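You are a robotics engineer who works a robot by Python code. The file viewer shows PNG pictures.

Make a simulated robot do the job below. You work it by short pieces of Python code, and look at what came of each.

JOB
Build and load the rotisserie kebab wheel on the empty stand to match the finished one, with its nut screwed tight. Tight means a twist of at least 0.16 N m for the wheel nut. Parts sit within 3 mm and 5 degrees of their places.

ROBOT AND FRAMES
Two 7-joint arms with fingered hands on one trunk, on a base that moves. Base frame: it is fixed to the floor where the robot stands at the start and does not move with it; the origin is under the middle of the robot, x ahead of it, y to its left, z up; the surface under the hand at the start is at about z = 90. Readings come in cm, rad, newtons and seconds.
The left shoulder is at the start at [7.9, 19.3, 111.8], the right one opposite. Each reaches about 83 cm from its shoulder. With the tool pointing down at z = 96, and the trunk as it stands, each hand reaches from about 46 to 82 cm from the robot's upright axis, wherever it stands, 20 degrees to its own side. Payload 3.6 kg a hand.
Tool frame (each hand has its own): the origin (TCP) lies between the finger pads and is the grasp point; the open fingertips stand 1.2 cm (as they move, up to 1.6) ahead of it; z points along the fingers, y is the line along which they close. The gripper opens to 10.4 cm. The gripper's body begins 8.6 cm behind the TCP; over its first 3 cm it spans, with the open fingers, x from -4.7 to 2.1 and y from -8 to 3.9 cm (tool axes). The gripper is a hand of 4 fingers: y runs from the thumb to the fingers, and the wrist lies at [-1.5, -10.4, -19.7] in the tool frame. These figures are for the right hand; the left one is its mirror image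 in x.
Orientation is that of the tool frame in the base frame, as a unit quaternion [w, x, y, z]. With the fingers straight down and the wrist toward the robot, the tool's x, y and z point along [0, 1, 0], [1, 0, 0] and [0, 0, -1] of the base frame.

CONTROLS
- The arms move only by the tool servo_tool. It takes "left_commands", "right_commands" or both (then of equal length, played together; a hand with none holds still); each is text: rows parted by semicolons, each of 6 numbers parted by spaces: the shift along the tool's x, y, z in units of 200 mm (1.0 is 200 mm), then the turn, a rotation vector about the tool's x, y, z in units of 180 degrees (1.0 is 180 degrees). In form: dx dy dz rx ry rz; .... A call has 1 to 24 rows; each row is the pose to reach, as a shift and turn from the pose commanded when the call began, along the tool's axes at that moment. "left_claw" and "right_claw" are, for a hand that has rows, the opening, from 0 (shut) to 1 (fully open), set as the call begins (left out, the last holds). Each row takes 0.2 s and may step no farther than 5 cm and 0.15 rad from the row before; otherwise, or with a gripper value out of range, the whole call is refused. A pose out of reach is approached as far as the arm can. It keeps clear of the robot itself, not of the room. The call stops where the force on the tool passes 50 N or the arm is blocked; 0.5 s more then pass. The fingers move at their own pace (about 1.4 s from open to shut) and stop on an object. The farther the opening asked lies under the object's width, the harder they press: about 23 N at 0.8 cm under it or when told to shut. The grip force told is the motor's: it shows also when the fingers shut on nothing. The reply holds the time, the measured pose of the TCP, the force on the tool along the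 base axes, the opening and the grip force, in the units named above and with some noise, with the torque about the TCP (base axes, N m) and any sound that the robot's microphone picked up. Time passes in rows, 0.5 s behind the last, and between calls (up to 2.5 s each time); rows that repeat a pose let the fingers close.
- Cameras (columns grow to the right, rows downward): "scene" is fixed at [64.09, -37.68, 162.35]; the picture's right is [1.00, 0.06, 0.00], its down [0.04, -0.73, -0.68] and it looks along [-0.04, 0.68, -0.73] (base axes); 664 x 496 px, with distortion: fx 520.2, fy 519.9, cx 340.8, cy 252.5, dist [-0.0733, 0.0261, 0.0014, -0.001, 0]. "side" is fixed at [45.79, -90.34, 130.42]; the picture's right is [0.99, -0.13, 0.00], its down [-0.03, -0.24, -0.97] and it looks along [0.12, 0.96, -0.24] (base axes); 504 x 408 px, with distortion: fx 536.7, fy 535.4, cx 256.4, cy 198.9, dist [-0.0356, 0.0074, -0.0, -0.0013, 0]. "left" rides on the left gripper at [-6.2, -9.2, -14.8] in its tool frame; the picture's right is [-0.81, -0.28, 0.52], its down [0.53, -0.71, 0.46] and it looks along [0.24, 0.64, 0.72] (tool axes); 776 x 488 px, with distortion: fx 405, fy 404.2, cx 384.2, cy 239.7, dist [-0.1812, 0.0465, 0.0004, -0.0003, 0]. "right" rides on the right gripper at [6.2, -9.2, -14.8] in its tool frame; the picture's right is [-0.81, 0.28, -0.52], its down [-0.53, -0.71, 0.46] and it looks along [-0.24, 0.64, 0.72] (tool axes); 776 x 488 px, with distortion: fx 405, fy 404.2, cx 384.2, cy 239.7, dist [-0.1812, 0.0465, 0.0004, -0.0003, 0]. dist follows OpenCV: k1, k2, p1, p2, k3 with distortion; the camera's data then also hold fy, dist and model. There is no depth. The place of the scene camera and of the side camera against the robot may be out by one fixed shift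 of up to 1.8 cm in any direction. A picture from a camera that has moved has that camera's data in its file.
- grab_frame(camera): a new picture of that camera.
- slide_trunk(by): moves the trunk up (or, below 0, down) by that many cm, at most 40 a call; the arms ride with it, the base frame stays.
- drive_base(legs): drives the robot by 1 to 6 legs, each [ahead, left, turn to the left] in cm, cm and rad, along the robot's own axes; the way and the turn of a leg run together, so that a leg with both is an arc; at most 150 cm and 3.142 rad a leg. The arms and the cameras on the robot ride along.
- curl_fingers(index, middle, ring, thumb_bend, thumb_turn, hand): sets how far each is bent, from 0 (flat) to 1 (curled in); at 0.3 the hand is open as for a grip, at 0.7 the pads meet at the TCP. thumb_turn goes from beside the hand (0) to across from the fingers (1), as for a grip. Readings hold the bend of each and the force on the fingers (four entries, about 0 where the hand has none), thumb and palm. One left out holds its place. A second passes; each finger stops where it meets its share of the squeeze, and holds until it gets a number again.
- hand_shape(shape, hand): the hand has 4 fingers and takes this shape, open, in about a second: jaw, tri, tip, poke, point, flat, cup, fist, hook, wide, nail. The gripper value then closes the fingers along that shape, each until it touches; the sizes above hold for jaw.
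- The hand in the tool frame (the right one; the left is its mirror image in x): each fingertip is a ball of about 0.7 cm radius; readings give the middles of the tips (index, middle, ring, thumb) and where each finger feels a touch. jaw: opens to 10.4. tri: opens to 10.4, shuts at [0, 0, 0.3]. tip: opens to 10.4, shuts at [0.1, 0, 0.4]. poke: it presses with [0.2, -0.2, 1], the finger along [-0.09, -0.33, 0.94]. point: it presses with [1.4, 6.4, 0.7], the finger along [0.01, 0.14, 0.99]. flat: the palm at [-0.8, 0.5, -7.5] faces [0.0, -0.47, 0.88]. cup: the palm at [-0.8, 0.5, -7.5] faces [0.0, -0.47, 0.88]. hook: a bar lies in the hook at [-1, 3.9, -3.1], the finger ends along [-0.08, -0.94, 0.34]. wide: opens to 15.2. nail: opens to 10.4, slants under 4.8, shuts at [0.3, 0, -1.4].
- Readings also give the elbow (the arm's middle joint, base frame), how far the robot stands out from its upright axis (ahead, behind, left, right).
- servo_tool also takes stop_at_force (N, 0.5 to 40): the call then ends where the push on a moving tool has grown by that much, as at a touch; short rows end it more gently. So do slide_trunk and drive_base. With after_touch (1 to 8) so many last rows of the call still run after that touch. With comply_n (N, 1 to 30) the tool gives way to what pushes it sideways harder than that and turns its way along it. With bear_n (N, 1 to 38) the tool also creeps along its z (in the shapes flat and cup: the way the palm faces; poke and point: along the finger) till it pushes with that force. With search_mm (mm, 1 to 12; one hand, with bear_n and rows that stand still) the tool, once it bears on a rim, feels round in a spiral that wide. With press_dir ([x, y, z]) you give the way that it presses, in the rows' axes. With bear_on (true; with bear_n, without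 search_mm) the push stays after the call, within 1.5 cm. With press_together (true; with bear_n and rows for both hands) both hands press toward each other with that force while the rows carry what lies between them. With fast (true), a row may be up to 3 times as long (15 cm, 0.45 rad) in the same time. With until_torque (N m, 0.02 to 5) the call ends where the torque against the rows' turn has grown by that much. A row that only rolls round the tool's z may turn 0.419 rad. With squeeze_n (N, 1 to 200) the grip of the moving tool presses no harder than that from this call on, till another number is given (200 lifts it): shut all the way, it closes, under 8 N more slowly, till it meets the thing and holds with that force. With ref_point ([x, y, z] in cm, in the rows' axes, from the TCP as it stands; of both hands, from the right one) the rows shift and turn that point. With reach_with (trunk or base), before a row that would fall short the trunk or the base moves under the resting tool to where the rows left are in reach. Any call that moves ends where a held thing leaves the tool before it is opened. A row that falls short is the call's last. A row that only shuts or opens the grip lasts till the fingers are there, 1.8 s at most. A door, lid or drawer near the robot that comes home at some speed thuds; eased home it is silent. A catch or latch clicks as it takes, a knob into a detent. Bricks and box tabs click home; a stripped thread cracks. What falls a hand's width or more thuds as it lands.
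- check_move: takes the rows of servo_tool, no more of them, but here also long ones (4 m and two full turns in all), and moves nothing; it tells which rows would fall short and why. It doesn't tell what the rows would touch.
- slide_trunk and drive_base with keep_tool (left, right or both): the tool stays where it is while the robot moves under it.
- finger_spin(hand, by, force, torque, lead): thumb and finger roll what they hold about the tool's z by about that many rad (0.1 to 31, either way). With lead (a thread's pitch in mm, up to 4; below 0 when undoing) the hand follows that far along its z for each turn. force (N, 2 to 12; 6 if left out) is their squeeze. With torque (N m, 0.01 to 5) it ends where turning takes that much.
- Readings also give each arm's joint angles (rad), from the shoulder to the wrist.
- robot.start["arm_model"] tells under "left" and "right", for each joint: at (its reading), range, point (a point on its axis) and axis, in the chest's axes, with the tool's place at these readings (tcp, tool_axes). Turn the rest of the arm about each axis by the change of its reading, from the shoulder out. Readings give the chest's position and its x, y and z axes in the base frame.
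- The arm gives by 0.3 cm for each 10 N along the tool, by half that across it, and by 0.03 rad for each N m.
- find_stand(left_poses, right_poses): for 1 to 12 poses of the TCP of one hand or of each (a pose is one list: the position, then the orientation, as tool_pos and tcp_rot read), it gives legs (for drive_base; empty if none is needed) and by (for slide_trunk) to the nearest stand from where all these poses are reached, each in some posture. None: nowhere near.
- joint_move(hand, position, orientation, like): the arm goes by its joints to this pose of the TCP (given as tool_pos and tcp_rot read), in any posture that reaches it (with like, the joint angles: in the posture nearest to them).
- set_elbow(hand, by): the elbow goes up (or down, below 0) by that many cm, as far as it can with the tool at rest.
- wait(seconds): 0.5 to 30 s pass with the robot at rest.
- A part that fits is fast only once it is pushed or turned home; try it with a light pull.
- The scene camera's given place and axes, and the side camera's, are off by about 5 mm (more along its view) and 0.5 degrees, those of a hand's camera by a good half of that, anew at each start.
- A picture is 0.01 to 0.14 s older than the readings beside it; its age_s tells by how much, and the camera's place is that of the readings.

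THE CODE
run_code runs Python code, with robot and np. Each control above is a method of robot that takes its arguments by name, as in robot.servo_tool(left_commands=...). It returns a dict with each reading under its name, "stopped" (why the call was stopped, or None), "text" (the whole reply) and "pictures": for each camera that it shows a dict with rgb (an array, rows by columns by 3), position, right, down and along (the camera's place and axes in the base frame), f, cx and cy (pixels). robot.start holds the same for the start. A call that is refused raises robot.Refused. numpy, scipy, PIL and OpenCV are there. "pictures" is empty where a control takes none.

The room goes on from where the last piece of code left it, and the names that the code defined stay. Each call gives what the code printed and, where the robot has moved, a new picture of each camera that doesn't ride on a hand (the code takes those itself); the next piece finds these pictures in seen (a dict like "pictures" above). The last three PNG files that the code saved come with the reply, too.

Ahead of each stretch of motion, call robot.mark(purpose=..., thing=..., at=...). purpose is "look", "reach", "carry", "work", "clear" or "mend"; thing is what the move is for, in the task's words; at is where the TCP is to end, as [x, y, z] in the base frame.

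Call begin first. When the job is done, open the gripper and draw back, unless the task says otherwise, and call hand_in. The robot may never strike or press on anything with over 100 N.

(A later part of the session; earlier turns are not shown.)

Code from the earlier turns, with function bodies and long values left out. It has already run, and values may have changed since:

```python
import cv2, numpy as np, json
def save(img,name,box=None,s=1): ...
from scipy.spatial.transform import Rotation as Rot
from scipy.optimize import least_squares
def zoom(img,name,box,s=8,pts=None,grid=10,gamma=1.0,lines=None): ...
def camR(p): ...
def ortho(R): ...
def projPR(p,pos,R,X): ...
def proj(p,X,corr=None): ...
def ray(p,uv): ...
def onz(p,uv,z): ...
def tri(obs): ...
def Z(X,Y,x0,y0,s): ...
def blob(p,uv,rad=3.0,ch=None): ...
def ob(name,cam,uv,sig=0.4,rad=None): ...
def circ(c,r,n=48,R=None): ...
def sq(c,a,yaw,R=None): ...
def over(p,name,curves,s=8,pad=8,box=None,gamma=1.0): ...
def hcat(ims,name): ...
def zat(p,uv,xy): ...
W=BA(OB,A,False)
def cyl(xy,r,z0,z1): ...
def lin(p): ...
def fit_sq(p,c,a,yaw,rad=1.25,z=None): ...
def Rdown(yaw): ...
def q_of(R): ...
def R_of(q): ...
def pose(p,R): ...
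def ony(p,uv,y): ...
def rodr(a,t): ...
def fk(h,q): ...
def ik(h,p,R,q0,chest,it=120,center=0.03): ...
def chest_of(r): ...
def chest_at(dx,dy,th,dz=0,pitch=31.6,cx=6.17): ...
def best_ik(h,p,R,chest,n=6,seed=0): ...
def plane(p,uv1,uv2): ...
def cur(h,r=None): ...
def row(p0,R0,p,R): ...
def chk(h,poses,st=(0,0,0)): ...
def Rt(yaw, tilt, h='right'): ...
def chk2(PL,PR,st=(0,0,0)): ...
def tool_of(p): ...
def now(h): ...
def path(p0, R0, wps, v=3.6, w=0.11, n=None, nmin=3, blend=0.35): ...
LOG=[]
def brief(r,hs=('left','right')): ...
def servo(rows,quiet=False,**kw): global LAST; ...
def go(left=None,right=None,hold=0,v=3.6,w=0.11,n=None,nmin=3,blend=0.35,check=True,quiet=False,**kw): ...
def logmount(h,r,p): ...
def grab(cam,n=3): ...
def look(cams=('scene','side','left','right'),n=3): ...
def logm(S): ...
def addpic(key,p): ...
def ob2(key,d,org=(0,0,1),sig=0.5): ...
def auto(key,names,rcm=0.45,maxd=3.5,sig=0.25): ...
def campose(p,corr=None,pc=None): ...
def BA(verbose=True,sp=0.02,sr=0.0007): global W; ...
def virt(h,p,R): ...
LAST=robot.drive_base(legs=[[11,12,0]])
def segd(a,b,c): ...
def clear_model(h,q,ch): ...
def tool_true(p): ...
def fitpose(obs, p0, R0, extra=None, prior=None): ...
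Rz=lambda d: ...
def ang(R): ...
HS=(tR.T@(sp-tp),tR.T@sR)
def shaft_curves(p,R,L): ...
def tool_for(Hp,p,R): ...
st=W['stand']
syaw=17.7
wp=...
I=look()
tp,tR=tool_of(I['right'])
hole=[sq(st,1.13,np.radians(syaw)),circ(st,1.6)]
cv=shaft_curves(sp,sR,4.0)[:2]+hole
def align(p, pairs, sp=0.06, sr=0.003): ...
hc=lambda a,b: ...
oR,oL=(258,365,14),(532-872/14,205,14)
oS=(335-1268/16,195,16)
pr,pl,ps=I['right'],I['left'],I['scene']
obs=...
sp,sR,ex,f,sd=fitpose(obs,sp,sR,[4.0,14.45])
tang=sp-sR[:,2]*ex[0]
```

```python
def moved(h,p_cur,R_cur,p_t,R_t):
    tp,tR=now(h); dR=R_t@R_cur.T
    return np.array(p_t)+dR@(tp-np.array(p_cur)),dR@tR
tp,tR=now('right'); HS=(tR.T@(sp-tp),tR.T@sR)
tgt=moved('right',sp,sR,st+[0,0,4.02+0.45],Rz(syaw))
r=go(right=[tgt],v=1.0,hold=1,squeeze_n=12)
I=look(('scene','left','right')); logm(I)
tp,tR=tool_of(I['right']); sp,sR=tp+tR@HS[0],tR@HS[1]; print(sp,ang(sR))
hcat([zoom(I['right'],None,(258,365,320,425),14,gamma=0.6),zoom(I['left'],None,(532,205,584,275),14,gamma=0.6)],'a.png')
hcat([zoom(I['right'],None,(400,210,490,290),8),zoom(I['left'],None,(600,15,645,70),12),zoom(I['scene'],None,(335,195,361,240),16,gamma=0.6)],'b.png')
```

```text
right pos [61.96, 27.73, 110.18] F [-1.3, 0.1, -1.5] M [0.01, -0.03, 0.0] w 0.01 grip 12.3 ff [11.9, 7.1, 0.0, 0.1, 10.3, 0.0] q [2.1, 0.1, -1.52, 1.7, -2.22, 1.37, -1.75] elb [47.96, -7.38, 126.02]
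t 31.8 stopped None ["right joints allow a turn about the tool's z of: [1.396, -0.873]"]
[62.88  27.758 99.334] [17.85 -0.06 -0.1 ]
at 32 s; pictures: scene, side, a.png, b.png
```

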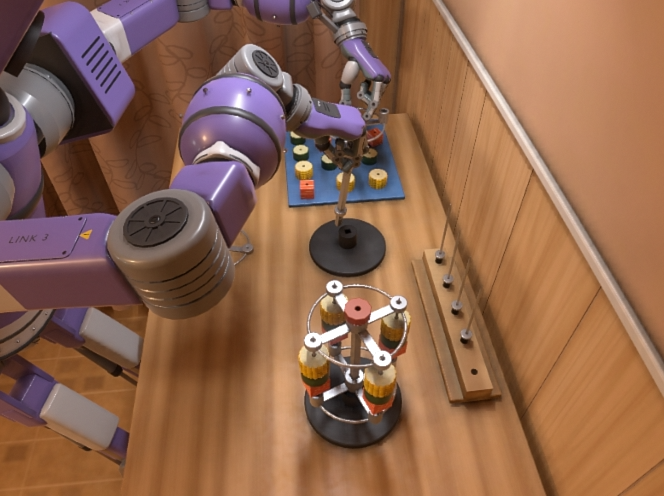

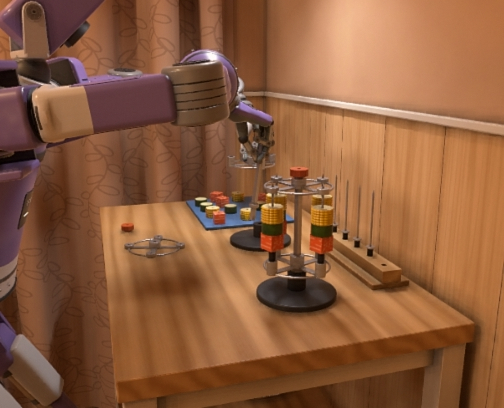

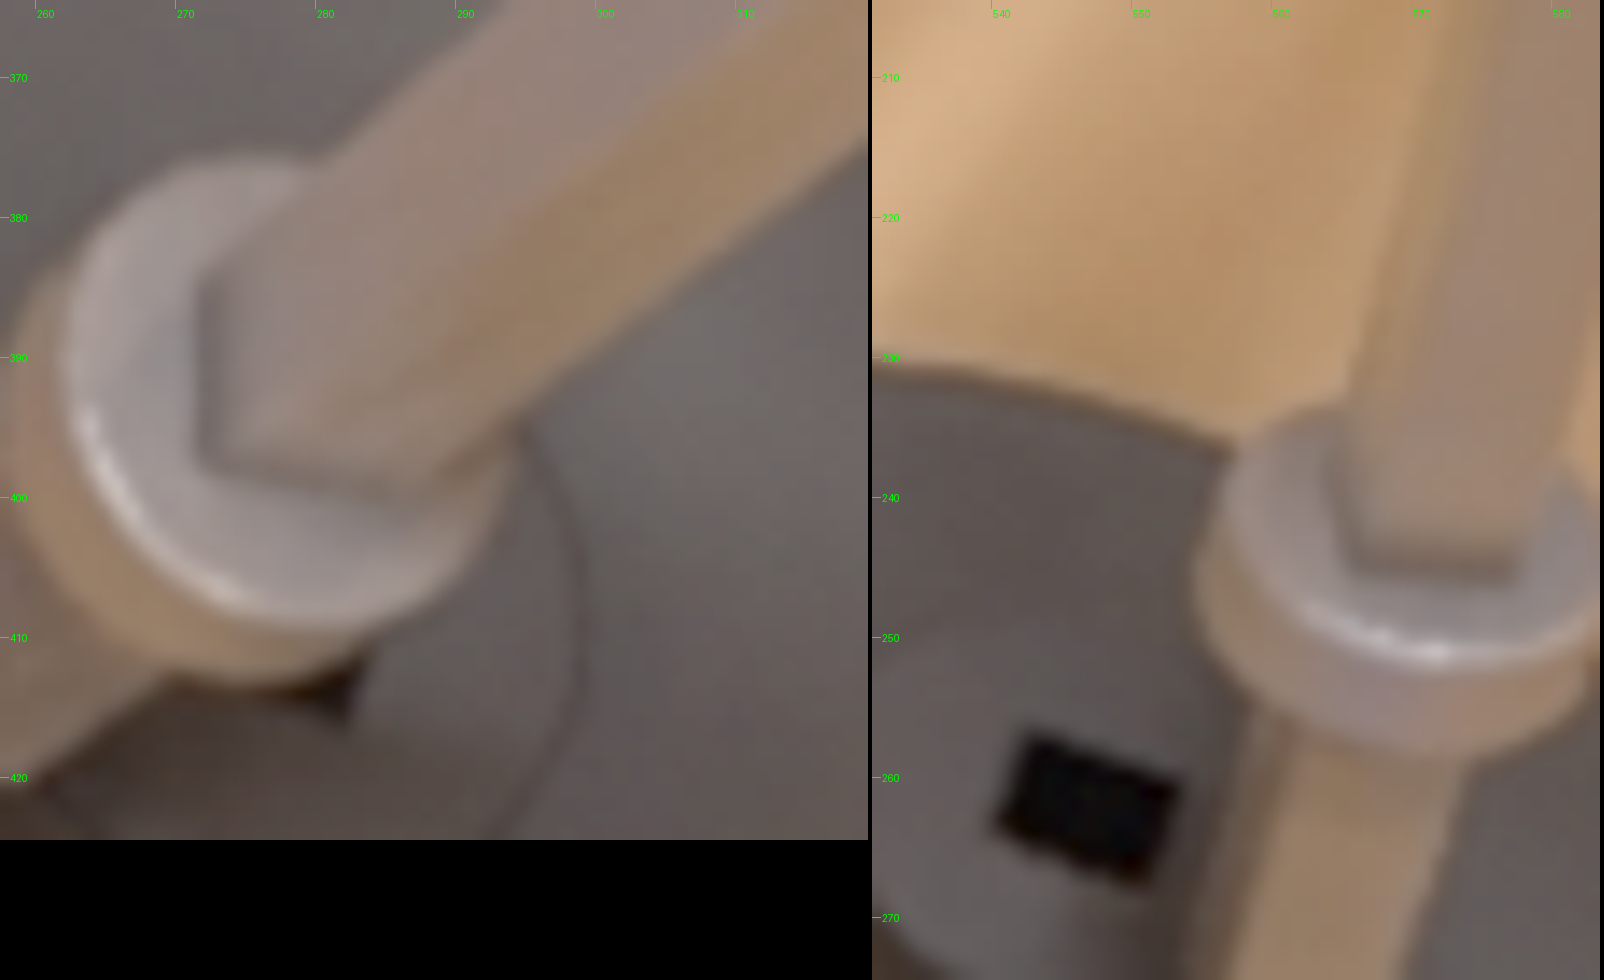

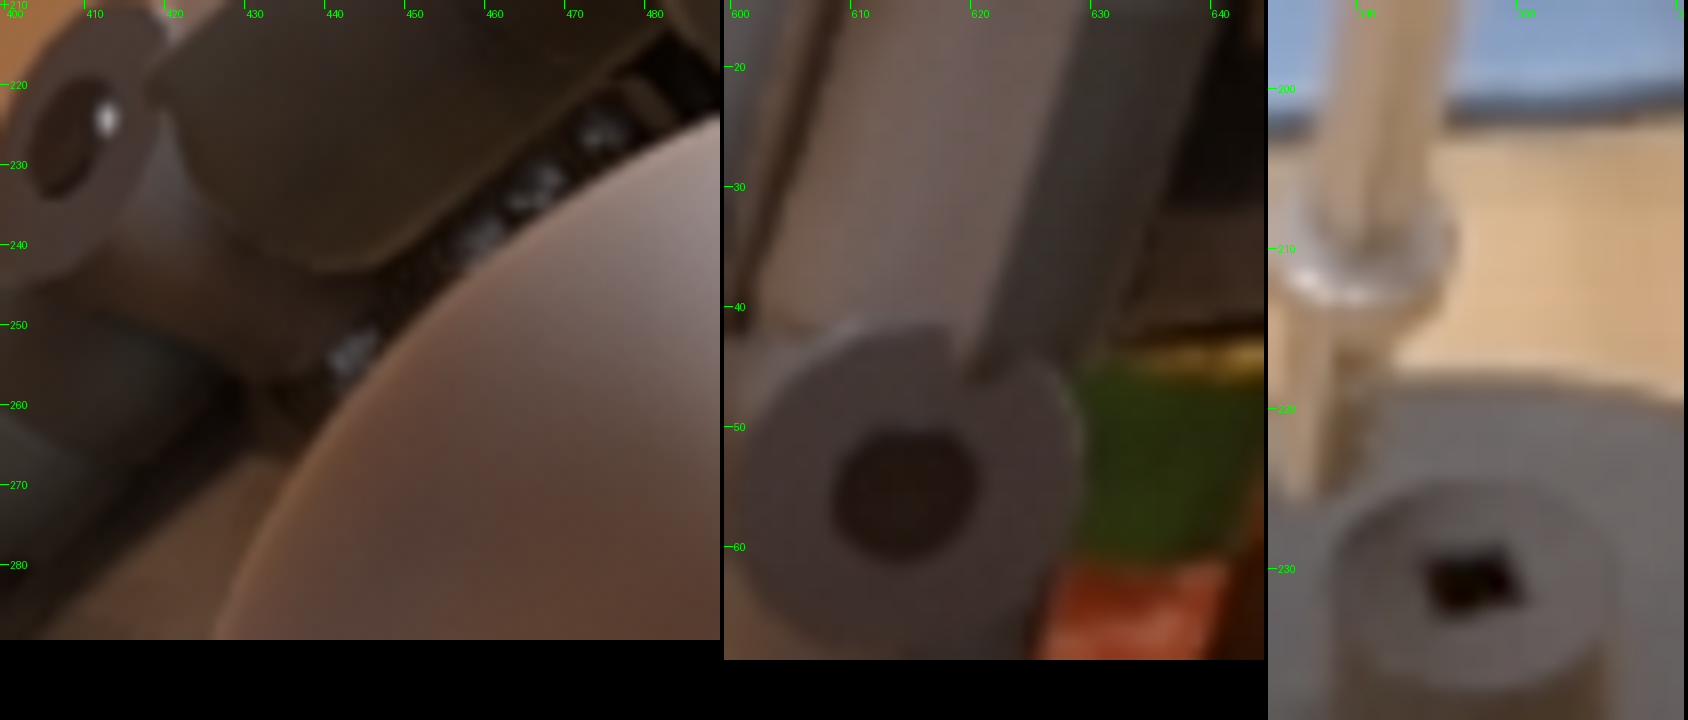

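```python
for l in LOG[-5:]: print(l['t'],l['right_fingertips'],l.get('right_touch'),l['right_finger forces'],l['right_bend'])
zoom(I['left'],'a.png',(520,0,720,310),4,grid=20)
zoom(I['right'],'b.png',(230,200,500,440),5,grid=20)
zoom(I['scene'],'c.png',(320,120,380,245),9)
```

```text
23.3 [[0.84, 2.13, 0.44], [-0.89, 2.04, 0.45], [-2.56, -0.77, -5.51], [-0.01, -2.21, 0.39]] None [0.0, 0.0, 0.1, 0.1, 0.0, 0.1] [0.59, 0.59, 0.95, 0.6, 1.0]
25.0 [[0.83, 0.8, 0.33], [-0.92, 0.19, 0.11], [-2.47, -0.7, -5.8], [0.08, -0.55, 0.14]] [[0.65, 0.89, 0.88], [-0.3, 0.72, -0.17], None, [0.16, 0.06, 0.13]] [6.2, 4.1, 0.1, 0.0, 6.5, 0.0] [0.69, 0.72, 0.97, 0.68, 1.0]
26.9 [[0.74, 0.67, 0.42], [-1.0, 0.04, 0.16], [-2.56, -0.37, -6.6], [-0.07, -0.49, 0.08]] [[0.59, 0.94, 0.88], [-0.45, 0.14, 0.06], None, [-0.01, 0.11, 0.16]] [13.8, 7.0, 0.0, 0.1, 12.2, 0.1] [0.69, 0.72, 1.0, 0.71, 1.0]
30.5 [[0.6, 0.89, 0.45], [-0.99, -0.2, 0.23], [-2.56, -0.37, -6.6], [0.04, -0.28, 0.1]] [[0.58, 1.13, 0.23], [-0.52, 1.38, -0.63], None, [-0.19, 0.1, 0.28]] [51.9, 45.6, 0.0, 0.1, 12.4, 0.1] [0.67, 0.72, 1.0, 0.71, 1.0]
31.8 [[0.98, 0.49, 0.43], [-0.84, 0.05, 0.3], [-2.56, -0.37, -6.6], [-0.02, -0.25, 0.21]] [[0.65, 0.82, 0.97], [-0.52, 0.27, 0.12], None, [0.01, 0.04, 0.3]] [11.9, 7.1, 0.0, 0.1, 10.3, 0.0] [0.69, 0.72, 1.0, 0.72, 1.0]
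at 32 s; pictures: a.png, b.png, c.png
```

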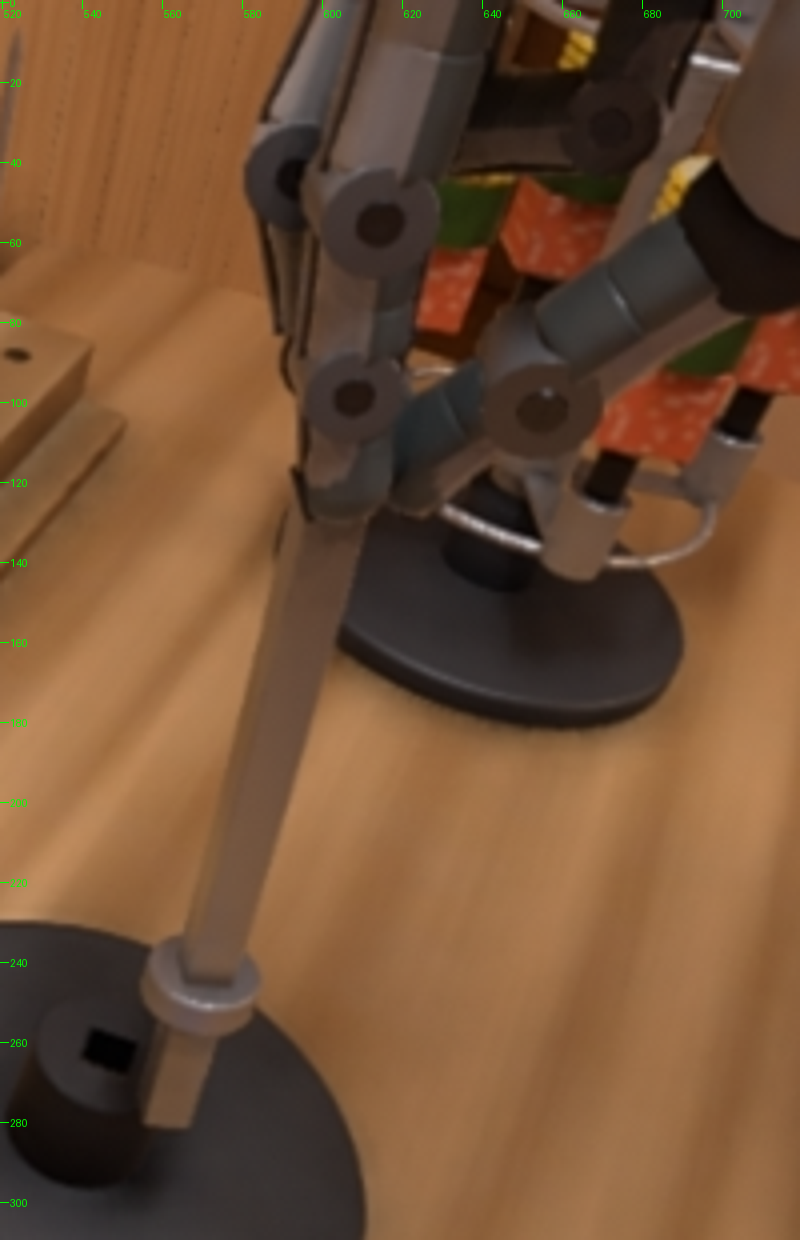

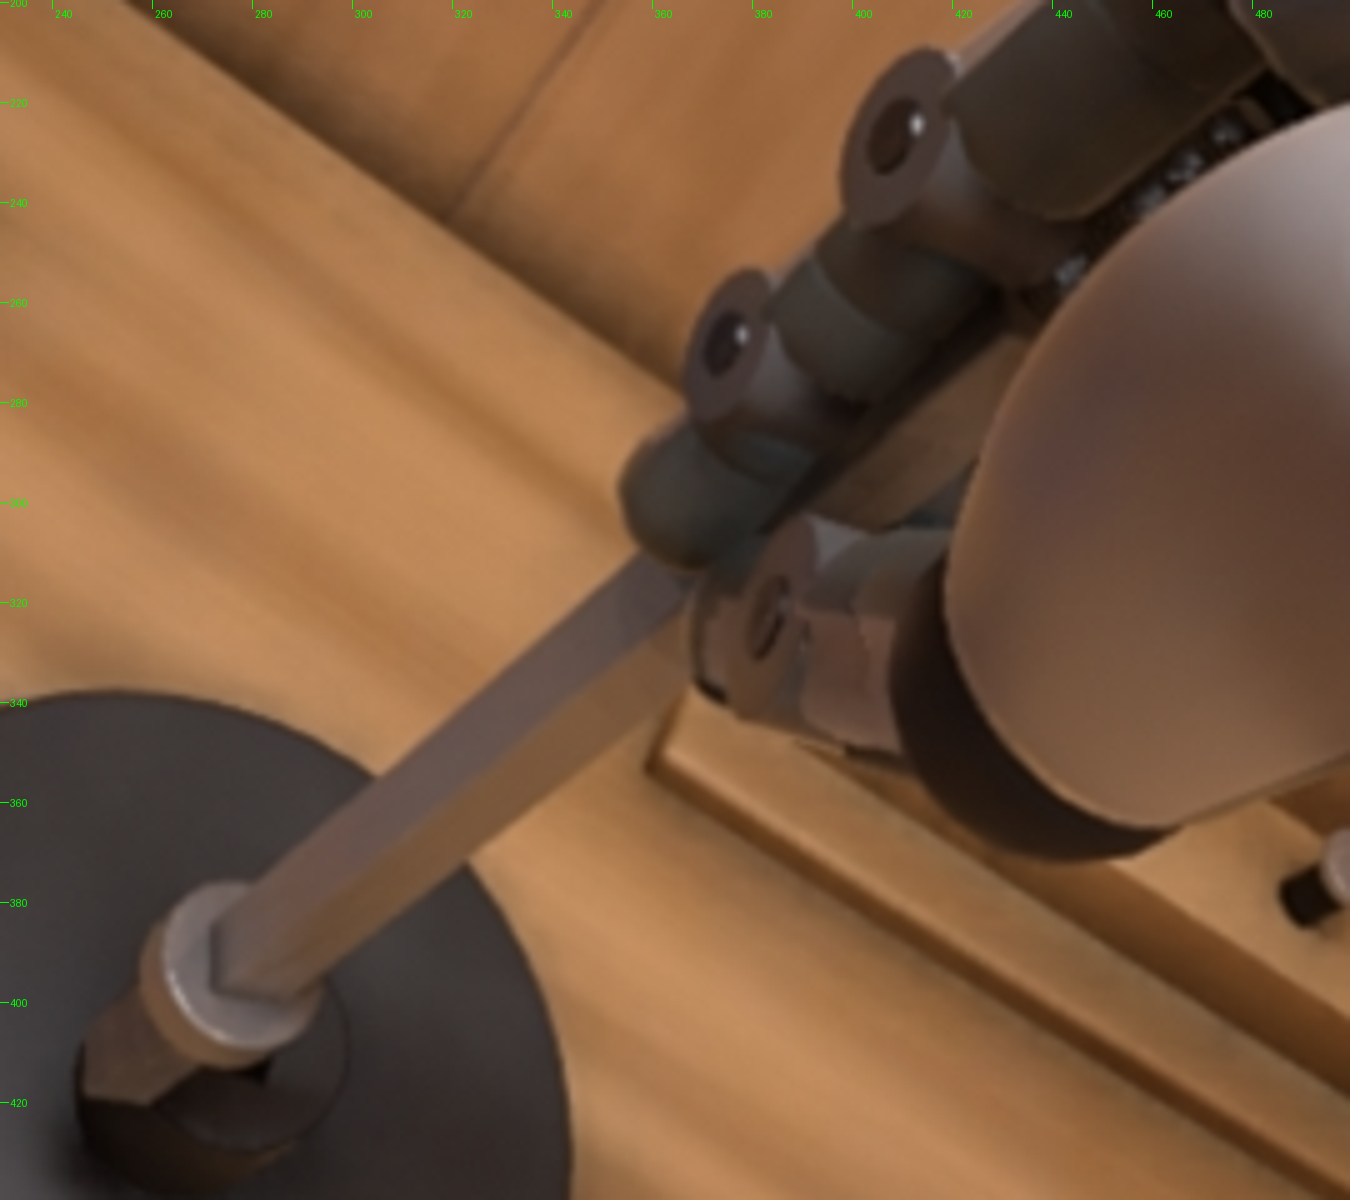

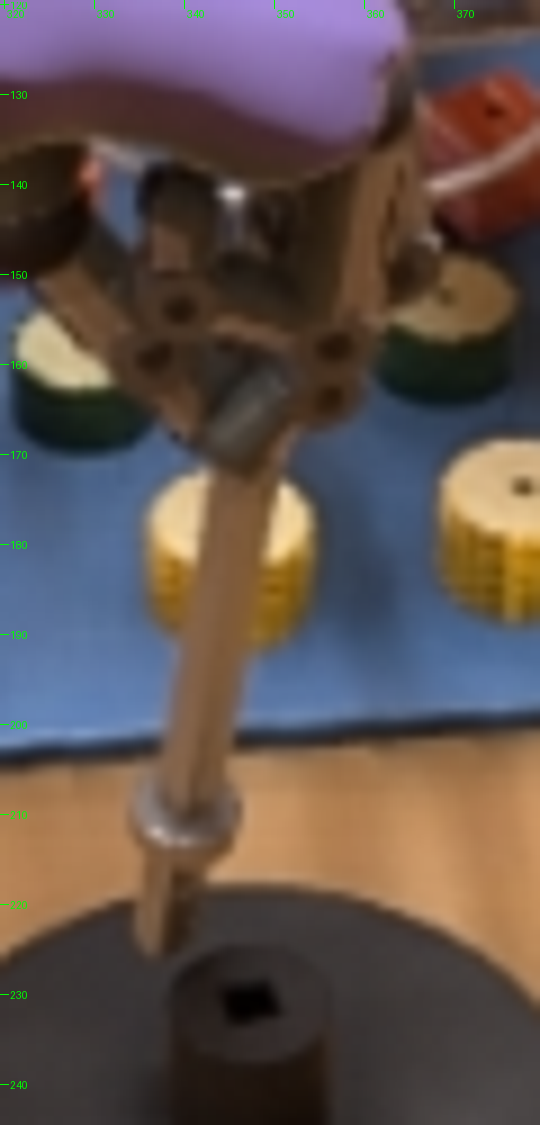

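```python
pr,pl,ps=I['right'],I['left'],I['scene']
print(align(pl,[(hc(1,-1),Z(1027,725,*oL),.4),(hc(-1,-1),Z(1190,773,*oL),.4),(hc(-1,1),Z(1150,890,*oL),.4),(hc(1,1),Z(983,828,*oL),.4)]))
print(align(pr,[(hc(-1,-1),Z(350,733,*oR),.5),(W['K1'],proj(pr,W['K1'])[0],3)]))
o5=(230,200,5); o4=(520,0,4)
obs=[(pr,(.5,.5,0),Z(200,285,*oR),.6),(pr,(-.5,.5,0),Z(200,468,*oR),.6),(pr,(-.5,-.5,0),Z(415,508,*oR),.7),
(pr,(-.5,.5,-4.02),Z(85,1098,*o5),.6),(pr,(-.5,-.5,-4.02),Z(148,1103,*o5),.6),(pr,(-.5,.5,14.35),Z(250,455,400,210,8),1.5),(pr,(0,0,16.85),Z(650,95,400,210,8),1.5),
(pl,(.5,.5,0),Z(1350,578,*oL),.6),(pl,(-.5,.5,0),Z(1520,585,*oL),.6),(pl,(.5,.5,-4.02),Z(145,1124,*o4),.6),(pl,(-.5,.5,-4.02),Z(189,1127,*o4),.6),(pl,lambda e:(0,0,e[0]),Z(318,560,*o4),.8),
(ps,(-.5,-.5,-4.02),Z(1310,500,*oS),.6),(ps,(-.5,-.5,0),Z(1365,250,*oS),.6),(ps,lambda e:(0,0,e[1]),Z(237,520,320,120,9),.5)]
sp,sR,ex,f,sd=fitpose(obs,[61.5,29,99.3],Rz(38),[9,8]); print(sp,ang(sR),ex,f.round(1),sd)
tang=sp-sR[:,2]*4.02; print('tang-hole',tang-st)
tp,tR=now('right'); HS=(tR.T@(sp-tp),tR.T@sR); print(HS, HS[0]+HS[1][:,2]*10.7)
hcat([over(pr,None,shaft_curves(sp,sR,4.02),3),over(pl,None,shaft_curves(sp,sR,4.02),3)],'a.png')
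```

```text
[-0.298 -3.103  0.898 -0.446  0.281  1.373 -0.726  0.852]
[-0.284 -0.258  0.349  0.29 ]
[61.48  28.811 99.347] [38.73  6.82  3.67] [8.757 7.663] [-0.7 -2.9 -0.3  0.9 -1.1 -0.8 -0.4 -0.3  1.5  0.4  0.1 -0.1 -0.4  0.8  0.2 -1.3  1.3 -1.3 -1.   0.3  0.4 -0.2 -0.4 -0.1 -0.1  1.5 -1.4  2.6  0.4  0.1] [0.021 0.023 0.04  0.003 0.004 0.031 0.066 0.125]
tang-hole [-1.835  1.084  0.62 ]
(array([ 0.683, -1.929, 10.692]), array([[ 0.371,  0.928, -0.044],
       [ 0.901, -0.348,  0.258],
       [ 0.224, -0.135, -0.965]])) [0.211 0.829 0.365]
at 32 s; pictures: a.png
```

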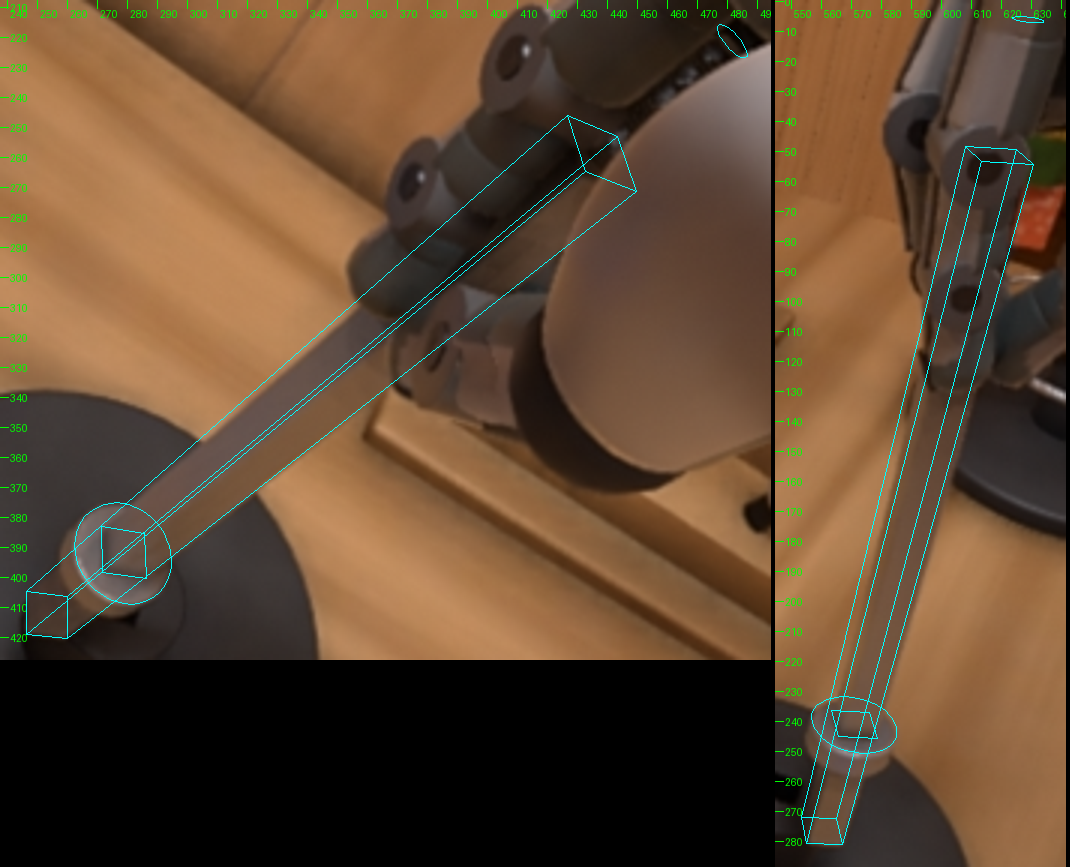

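```python
robot.mark(purpose='carry',thing='square shaft',at=[61.9,28,107])
tgt=moved('right',sp,sR,st+[0,0,4.02+0.55],Rz(syaw))
r=go(right=[tgt],v=1.0,w=0.09,hold=1); print(LAST['right_fingertips'],LAST.get('right_touch'))
I=look(('scene','left','right')); logm(I)
tp,tR=tool_of(I['right']); sp,sR=tp+tR@HS[0],tR@HS[1]; print(sp,ang(sR))
bR=(235,370,297,430); bL=(528,212,580,276)
hcat([zoom(I['right'],None,bR,14,gamma=0.6),zoom(I['left'],None,bL,14,gamma=0.6)],'a.png')
hcat([over(I['right'],None,shaft_curves(sp,sR,4.02),3),over(I['left'],None,shaft_curves(sp,sR,4.02),3),zoom(I['scene'],None,(335,195,361,240),16,gamma=0.6)],'b.png')
```

```text
right pos [62.1, 27.97, 110.12] F [-0.3, 0.4, -1.4] M [0.03, -0.01, 0.0] w 0.01 grip 11.8 ff [20.4, 15.1, 0.0, 0.0, 10.3, 0.0] q [2.15, -0.11, -1.61, 1.58, -2.28, 1.7, -1.45] elb [47.16, -0.35, 127.32]
t 33.7 stopped None ["right joints allow a turn about the tool's z of: [0.698, -1.222]"]
[[0.8, 0.74, 0.51], [-0.85, -0.05, 0.26], [-2.56, -0.37, -6.6], [-0.02, -0.25, 0.21]] [[0.45, 0.76, 0.74], [-0.39, 1.49, -0.82], None, [0.0, 0.09, 0.27]]
[62.772 28.119 99.255] [17.74 -0.1   0.16]
at 34 s; pictures: scene, side, a.png, b.png
```

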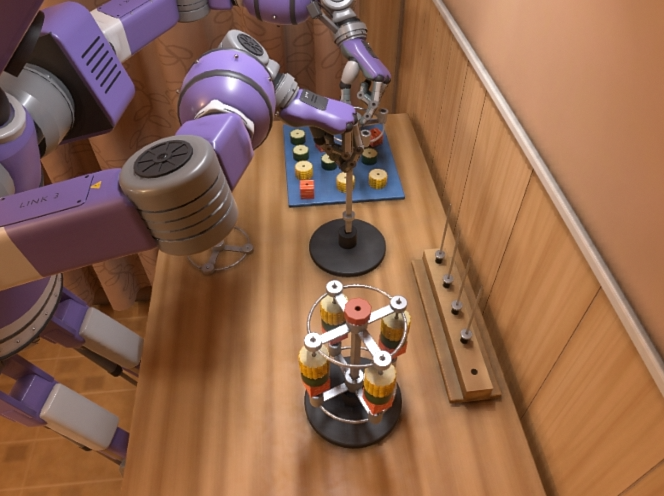

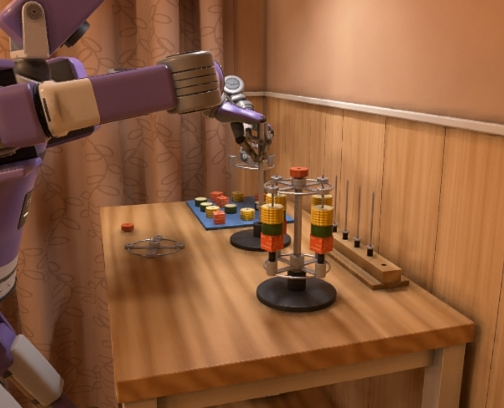

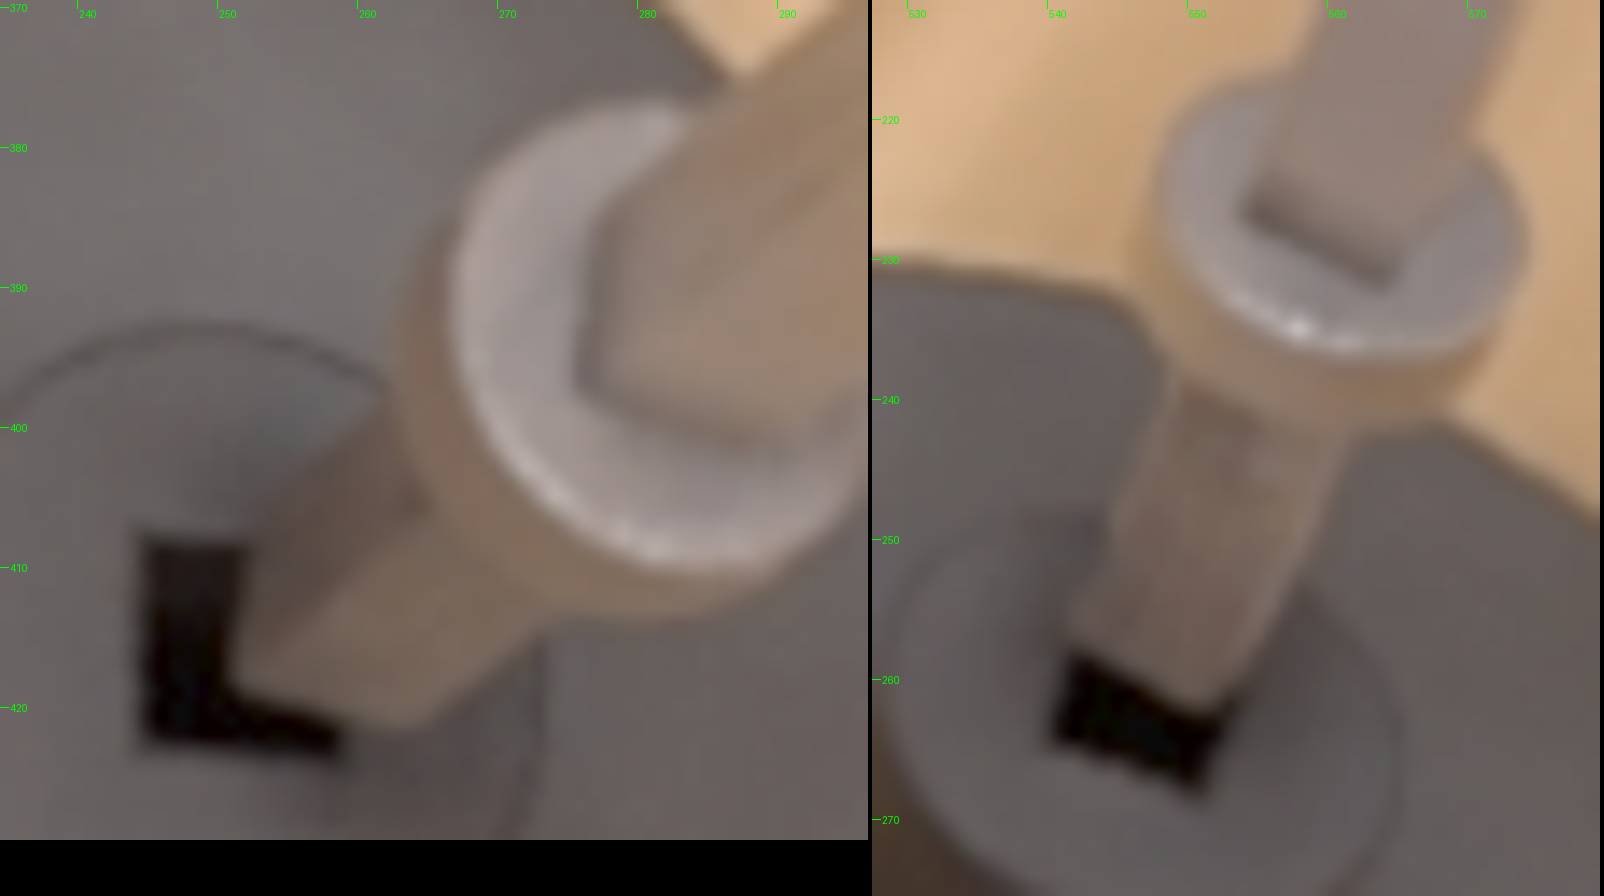

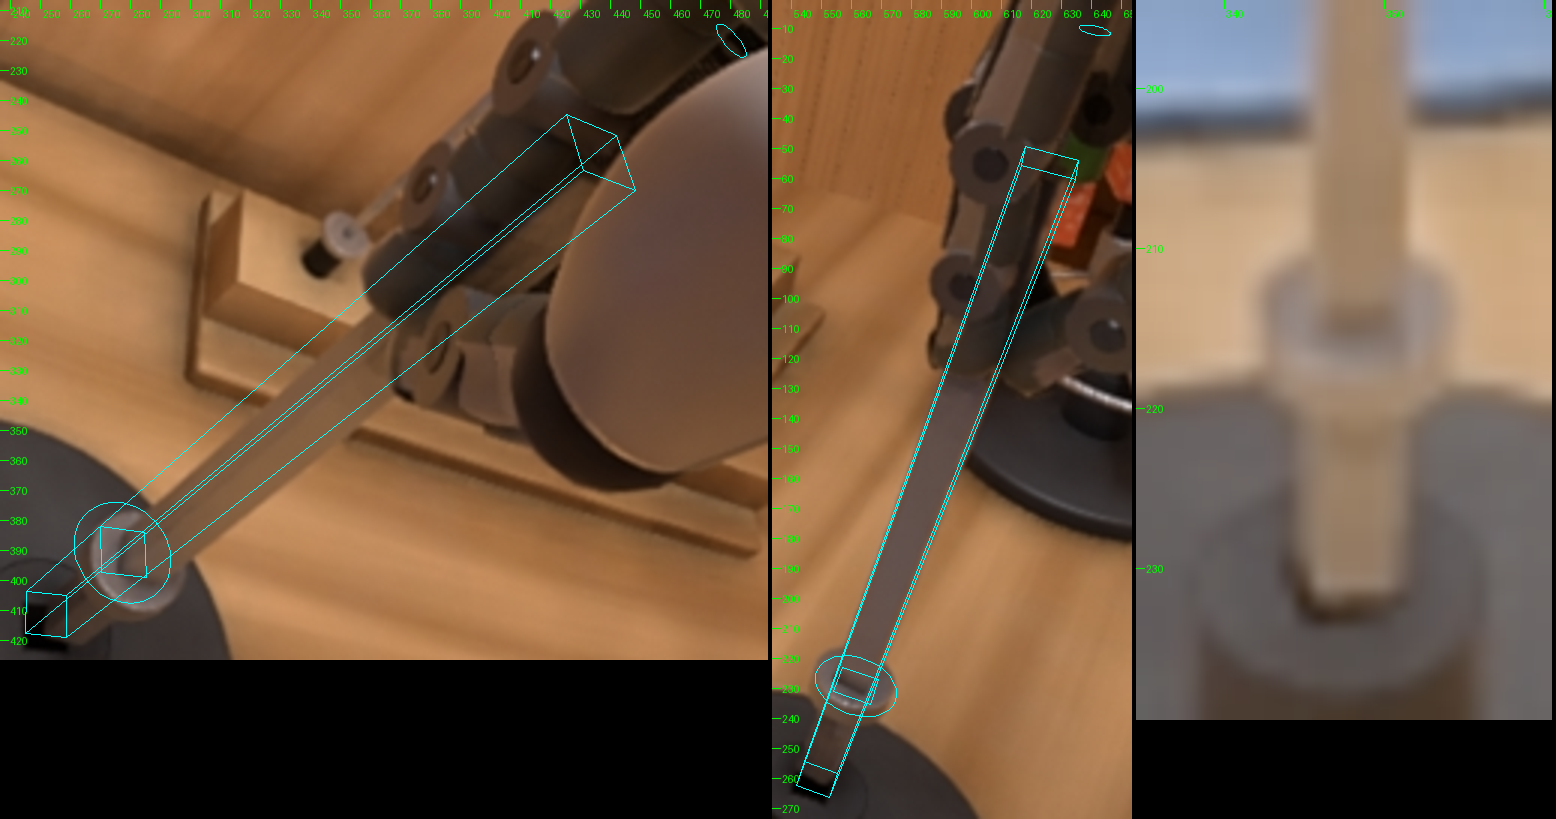

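```python
pr,pl,ps=I['right'],I['left'],I['scene']
oR=(235,370,14); oL=(528-872/14,212,14); oS=(335-1136/16,195,16)
print(align(pl,[(hc(-1,1),Z(1208,803,*oL),.4),(hc(1,1),Z(1042,740,*oL),.4)]))
print(align(pr,[(hc(1,1),Z(135,530,*oR),.4),(hc(-1,1),Z(135,755,*oR),.4),(hc(-1,-1),Z(345,765,*oR),.4)]))
obs=[(pr,(.5,.5,0),Z(592,215,*oR),.9),(pr,(-.5,.5,0),Z(575,395,*oR),.6),(pr,(-.5,-.5,0),Z(775,455,*oR),.7),
(pr,(-.5,.5,-4.02),Z(226,690,*oR),.4),(pr,(-.5,-.5,-4.02),Z(410,732,*oR),.5),
(pl,(.5,.5,0),Z(1238,218,*oL),.6),(pl,(-.5,.5,0),Z(1392,294,*oL),.6),(pl,(.5,.5,-4.02),Z(1068,640,*oL),.5),(pl,(-.5,.5,-4.02),Z(1215,714,*oL),.5),
(ps,(0,-.5,-4.02),Z(1358,592,*oS),.5),(ps,(0,-.5,0),Z(1358,335,*oS),.6)]
spc,sRc=sp.copy(),sR.copy(); anchor=sp+sR[:,2]*10.7
def pri(x):
    R=Rot.from_rotvec(x[3:6]).as_matrix()@sRc; return (x[:3]+R[:,2]*10.7-anchor)[:2]/0.12
sp,sR,ex,f,sd=fitpose(obs,spc,sRc,prior=pri); print(sp,ang(sR),f.round(1),sd)
tang=sp-sR[:,2]*4.02; print('tang-hole',tang-st)
```

```text
[ 0.629  0.204 -0.575 -0.145]
[ 0.028 -0.313 -0.523 -0.908  0.417  1.041]
[62.921 27.804 99.255] [ 9.57 -0.65 -1.15] [-0.3 -1.6 -1.3  0.7 -0.5 -0.1 -0.2 -0.3  0.8  0.2  0.  -0.5  0.9 -0.4  0.1  0.1 -0.1  0.   0.1  0.9  0.4 -0.1  0.4 -0.6] [0.026 0.03  0.042 0.007 0.006 0.028]
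tang-hole [ 0.13  -0.258  0.492]
at 34 s; pictures: none, as the robot has not moved
```

```python
tp,tR=now('right'); HS=(tR.T@(sp-tp),tR.T@sR)
t1=moved('right',sp,sR,st+[0,0,4.02+0.35],Rz(syaw)); t2=(t1[0]-[0,0,1.4],t1[1])
rows=[row(tp,tR,*w) for w in path(tp,tR,[t1],n=3)]+[row(tp,tR,*t1)]+[row(tp,tR,t1[0]-[0,0,d],t1[1]) for d in (0.2,0.45,0.75,1.1,1.5)]
r=servo({'right':rows},stop_at_force=3); print(LAST['right_fingertips'])
I=look(('scene','left','right')); logm(I)
tp,tR=tool_of(I['right']); sp,sR=tp+tR@HS[0],tR@HS[1]; print(sp,ang(sR))
bR=(243,370,305,430)
hcat([zoom(I['right'],None,bR,14,gamma=0.6),zoom(I['left'],None,bL,14,gamma=0.6)],'a.png')
hcat([over(I['right'],None,shaft_curves(sp,sR,4.02),3),over(I['left'],None,shaft_curves(sp,sR,4.02),3),zoom(I['scene'],None,(335,195,361,240),16,gamma=0.6)],'b.png')
```

```text
right pos [62.09, 27.91, 108.39] F [0.1, -0.3, -1.7] M [-0.03, 0.05, -0.01] w 0.01 grip 11.7 ff [22.2, 14.3, 0.0, 0.1, 10.2, 0.0] q [2.13, -0.03, -1.62, 1.67, -2.32, 1.57, -1.51] elb [47.44, -3.38, 126.48]
t 36.0 stopped None ["right joints allow a turn about the tool's z of: [1.047, -1.222]"]
[[0.8, 0.74, 0.51], [-0.88, -0.03, 0.39], [-2.56, -0.37, -6.6], [-0.02, -0.25, 0.21]]
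[62.926 28.109 97.62 ] [18.02 -0.23  0.07]
at 36 s; pictures: scene, side, a.png, b.png
```

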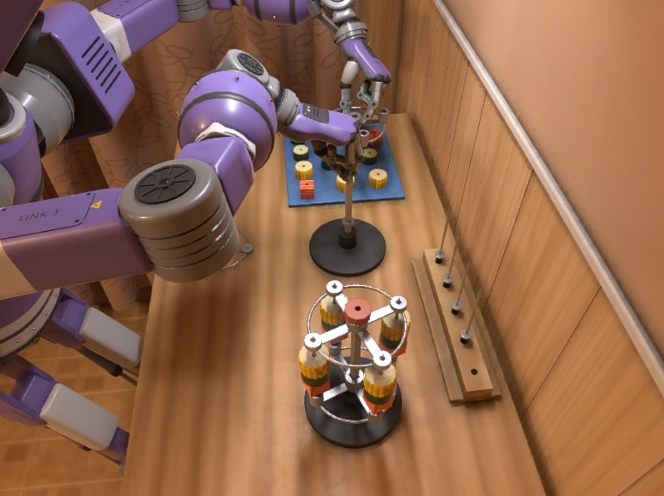

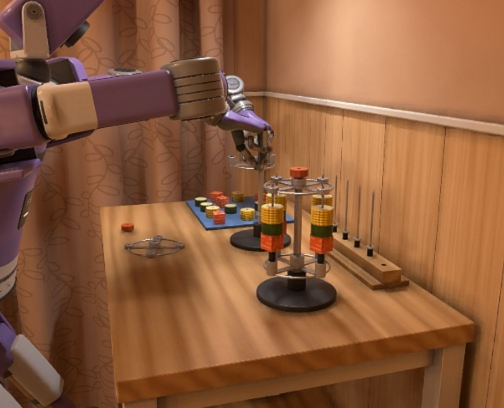

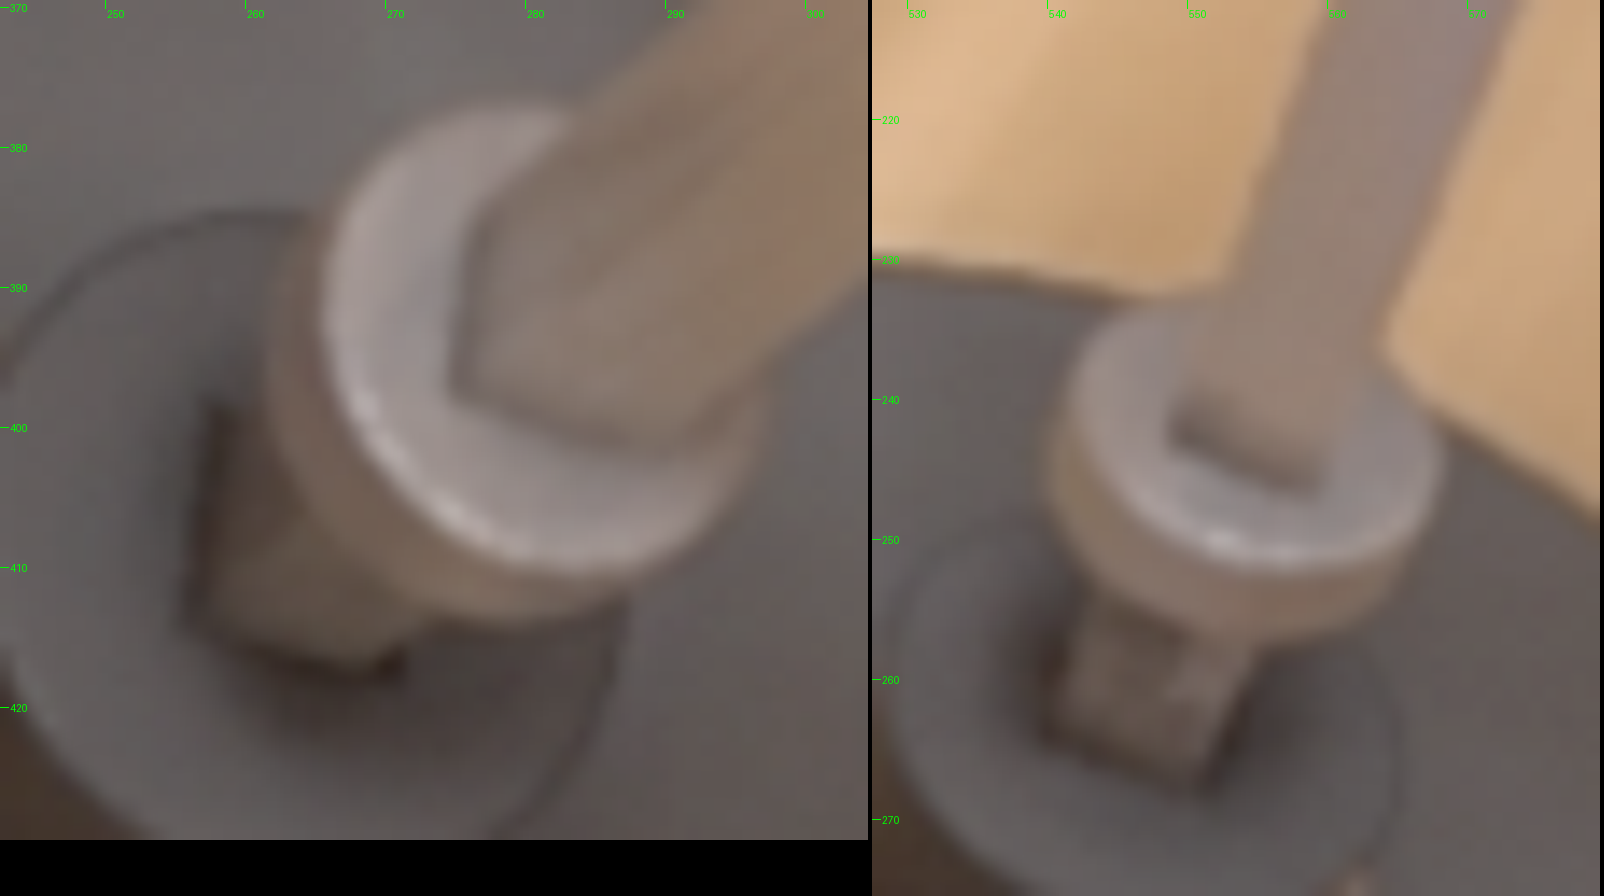

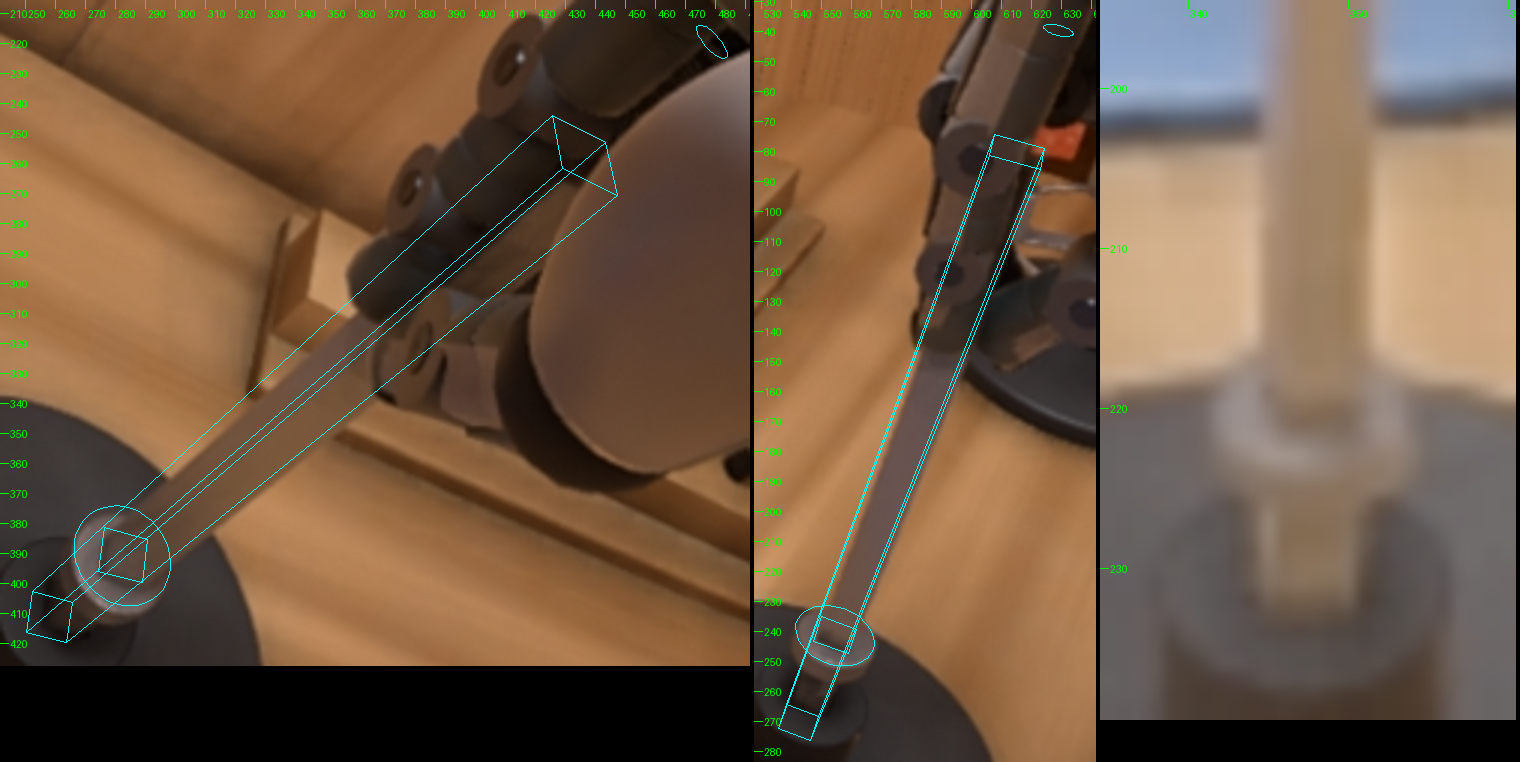

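```python
def down(h,ds,**kw):
    tp,tR=now(h)
    return servo({h:[row(tp,tR,tp-[0,0,d],tR) for d in ds]},**kw)
robot.mark(purpose='work',thing='square shaft',at=[62.1,27.9,106.4])
r=down('right',[0.4,0.85,1.25,1.55,1.8,2.0,2.2,2.4,2.6],stop_at_force=4)
I=look(('scene','left','right','side')); logm(I)
tp,tR=tool_of(I['right']); sp,sR=tp+tR@HS[0],tR@HS[1]; print(sp,ang(sR))
cv=shaft_curves(np.array([st[0],st[1],95.75]),Rz(syaw),0.01)
hcat([zoom(I['left'],None,(520,230,580,300),10,gamma=0.6,lines=[proj(I['left'],c) for c in cv]),over(I['left'],None,cv,3),zoom(I['left'],None,(610,85,700,160),7,gamma=0.7)],'a.png')
```

```text
right pos [61.98, 27.8, 106.65] F [-0.6, 1.2, -2.0] M [-0.06, 0.04, -0.01] w 0.01 grip 11.8 ff [22.7, 14.2, 0.0, 0.1, 10.1, 0.0] q [2.1, -0.03, -1.66, 1.68, -2.35, 1.56, -1.48] elb [47.68, -3.31, 125.83]
t 38.1 stopped stopped in row 8 (right hand): the force on the tool changed by as much as was asked; the commanded pose now lies on the row's line, as far along as the tool got ["right joints allow a turn about the tool's z of: [1.047, -1.222]", "stopped in row 8 (right hand): the force on the tool changed by as much as was asked; the commanded pose now lies on the row's line, as far along as the tool got"]
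[62.872 28.018 95.699] [17.86 -0.14 -0.1 ]
at 38 s; pictures: scene, side, a.png
```

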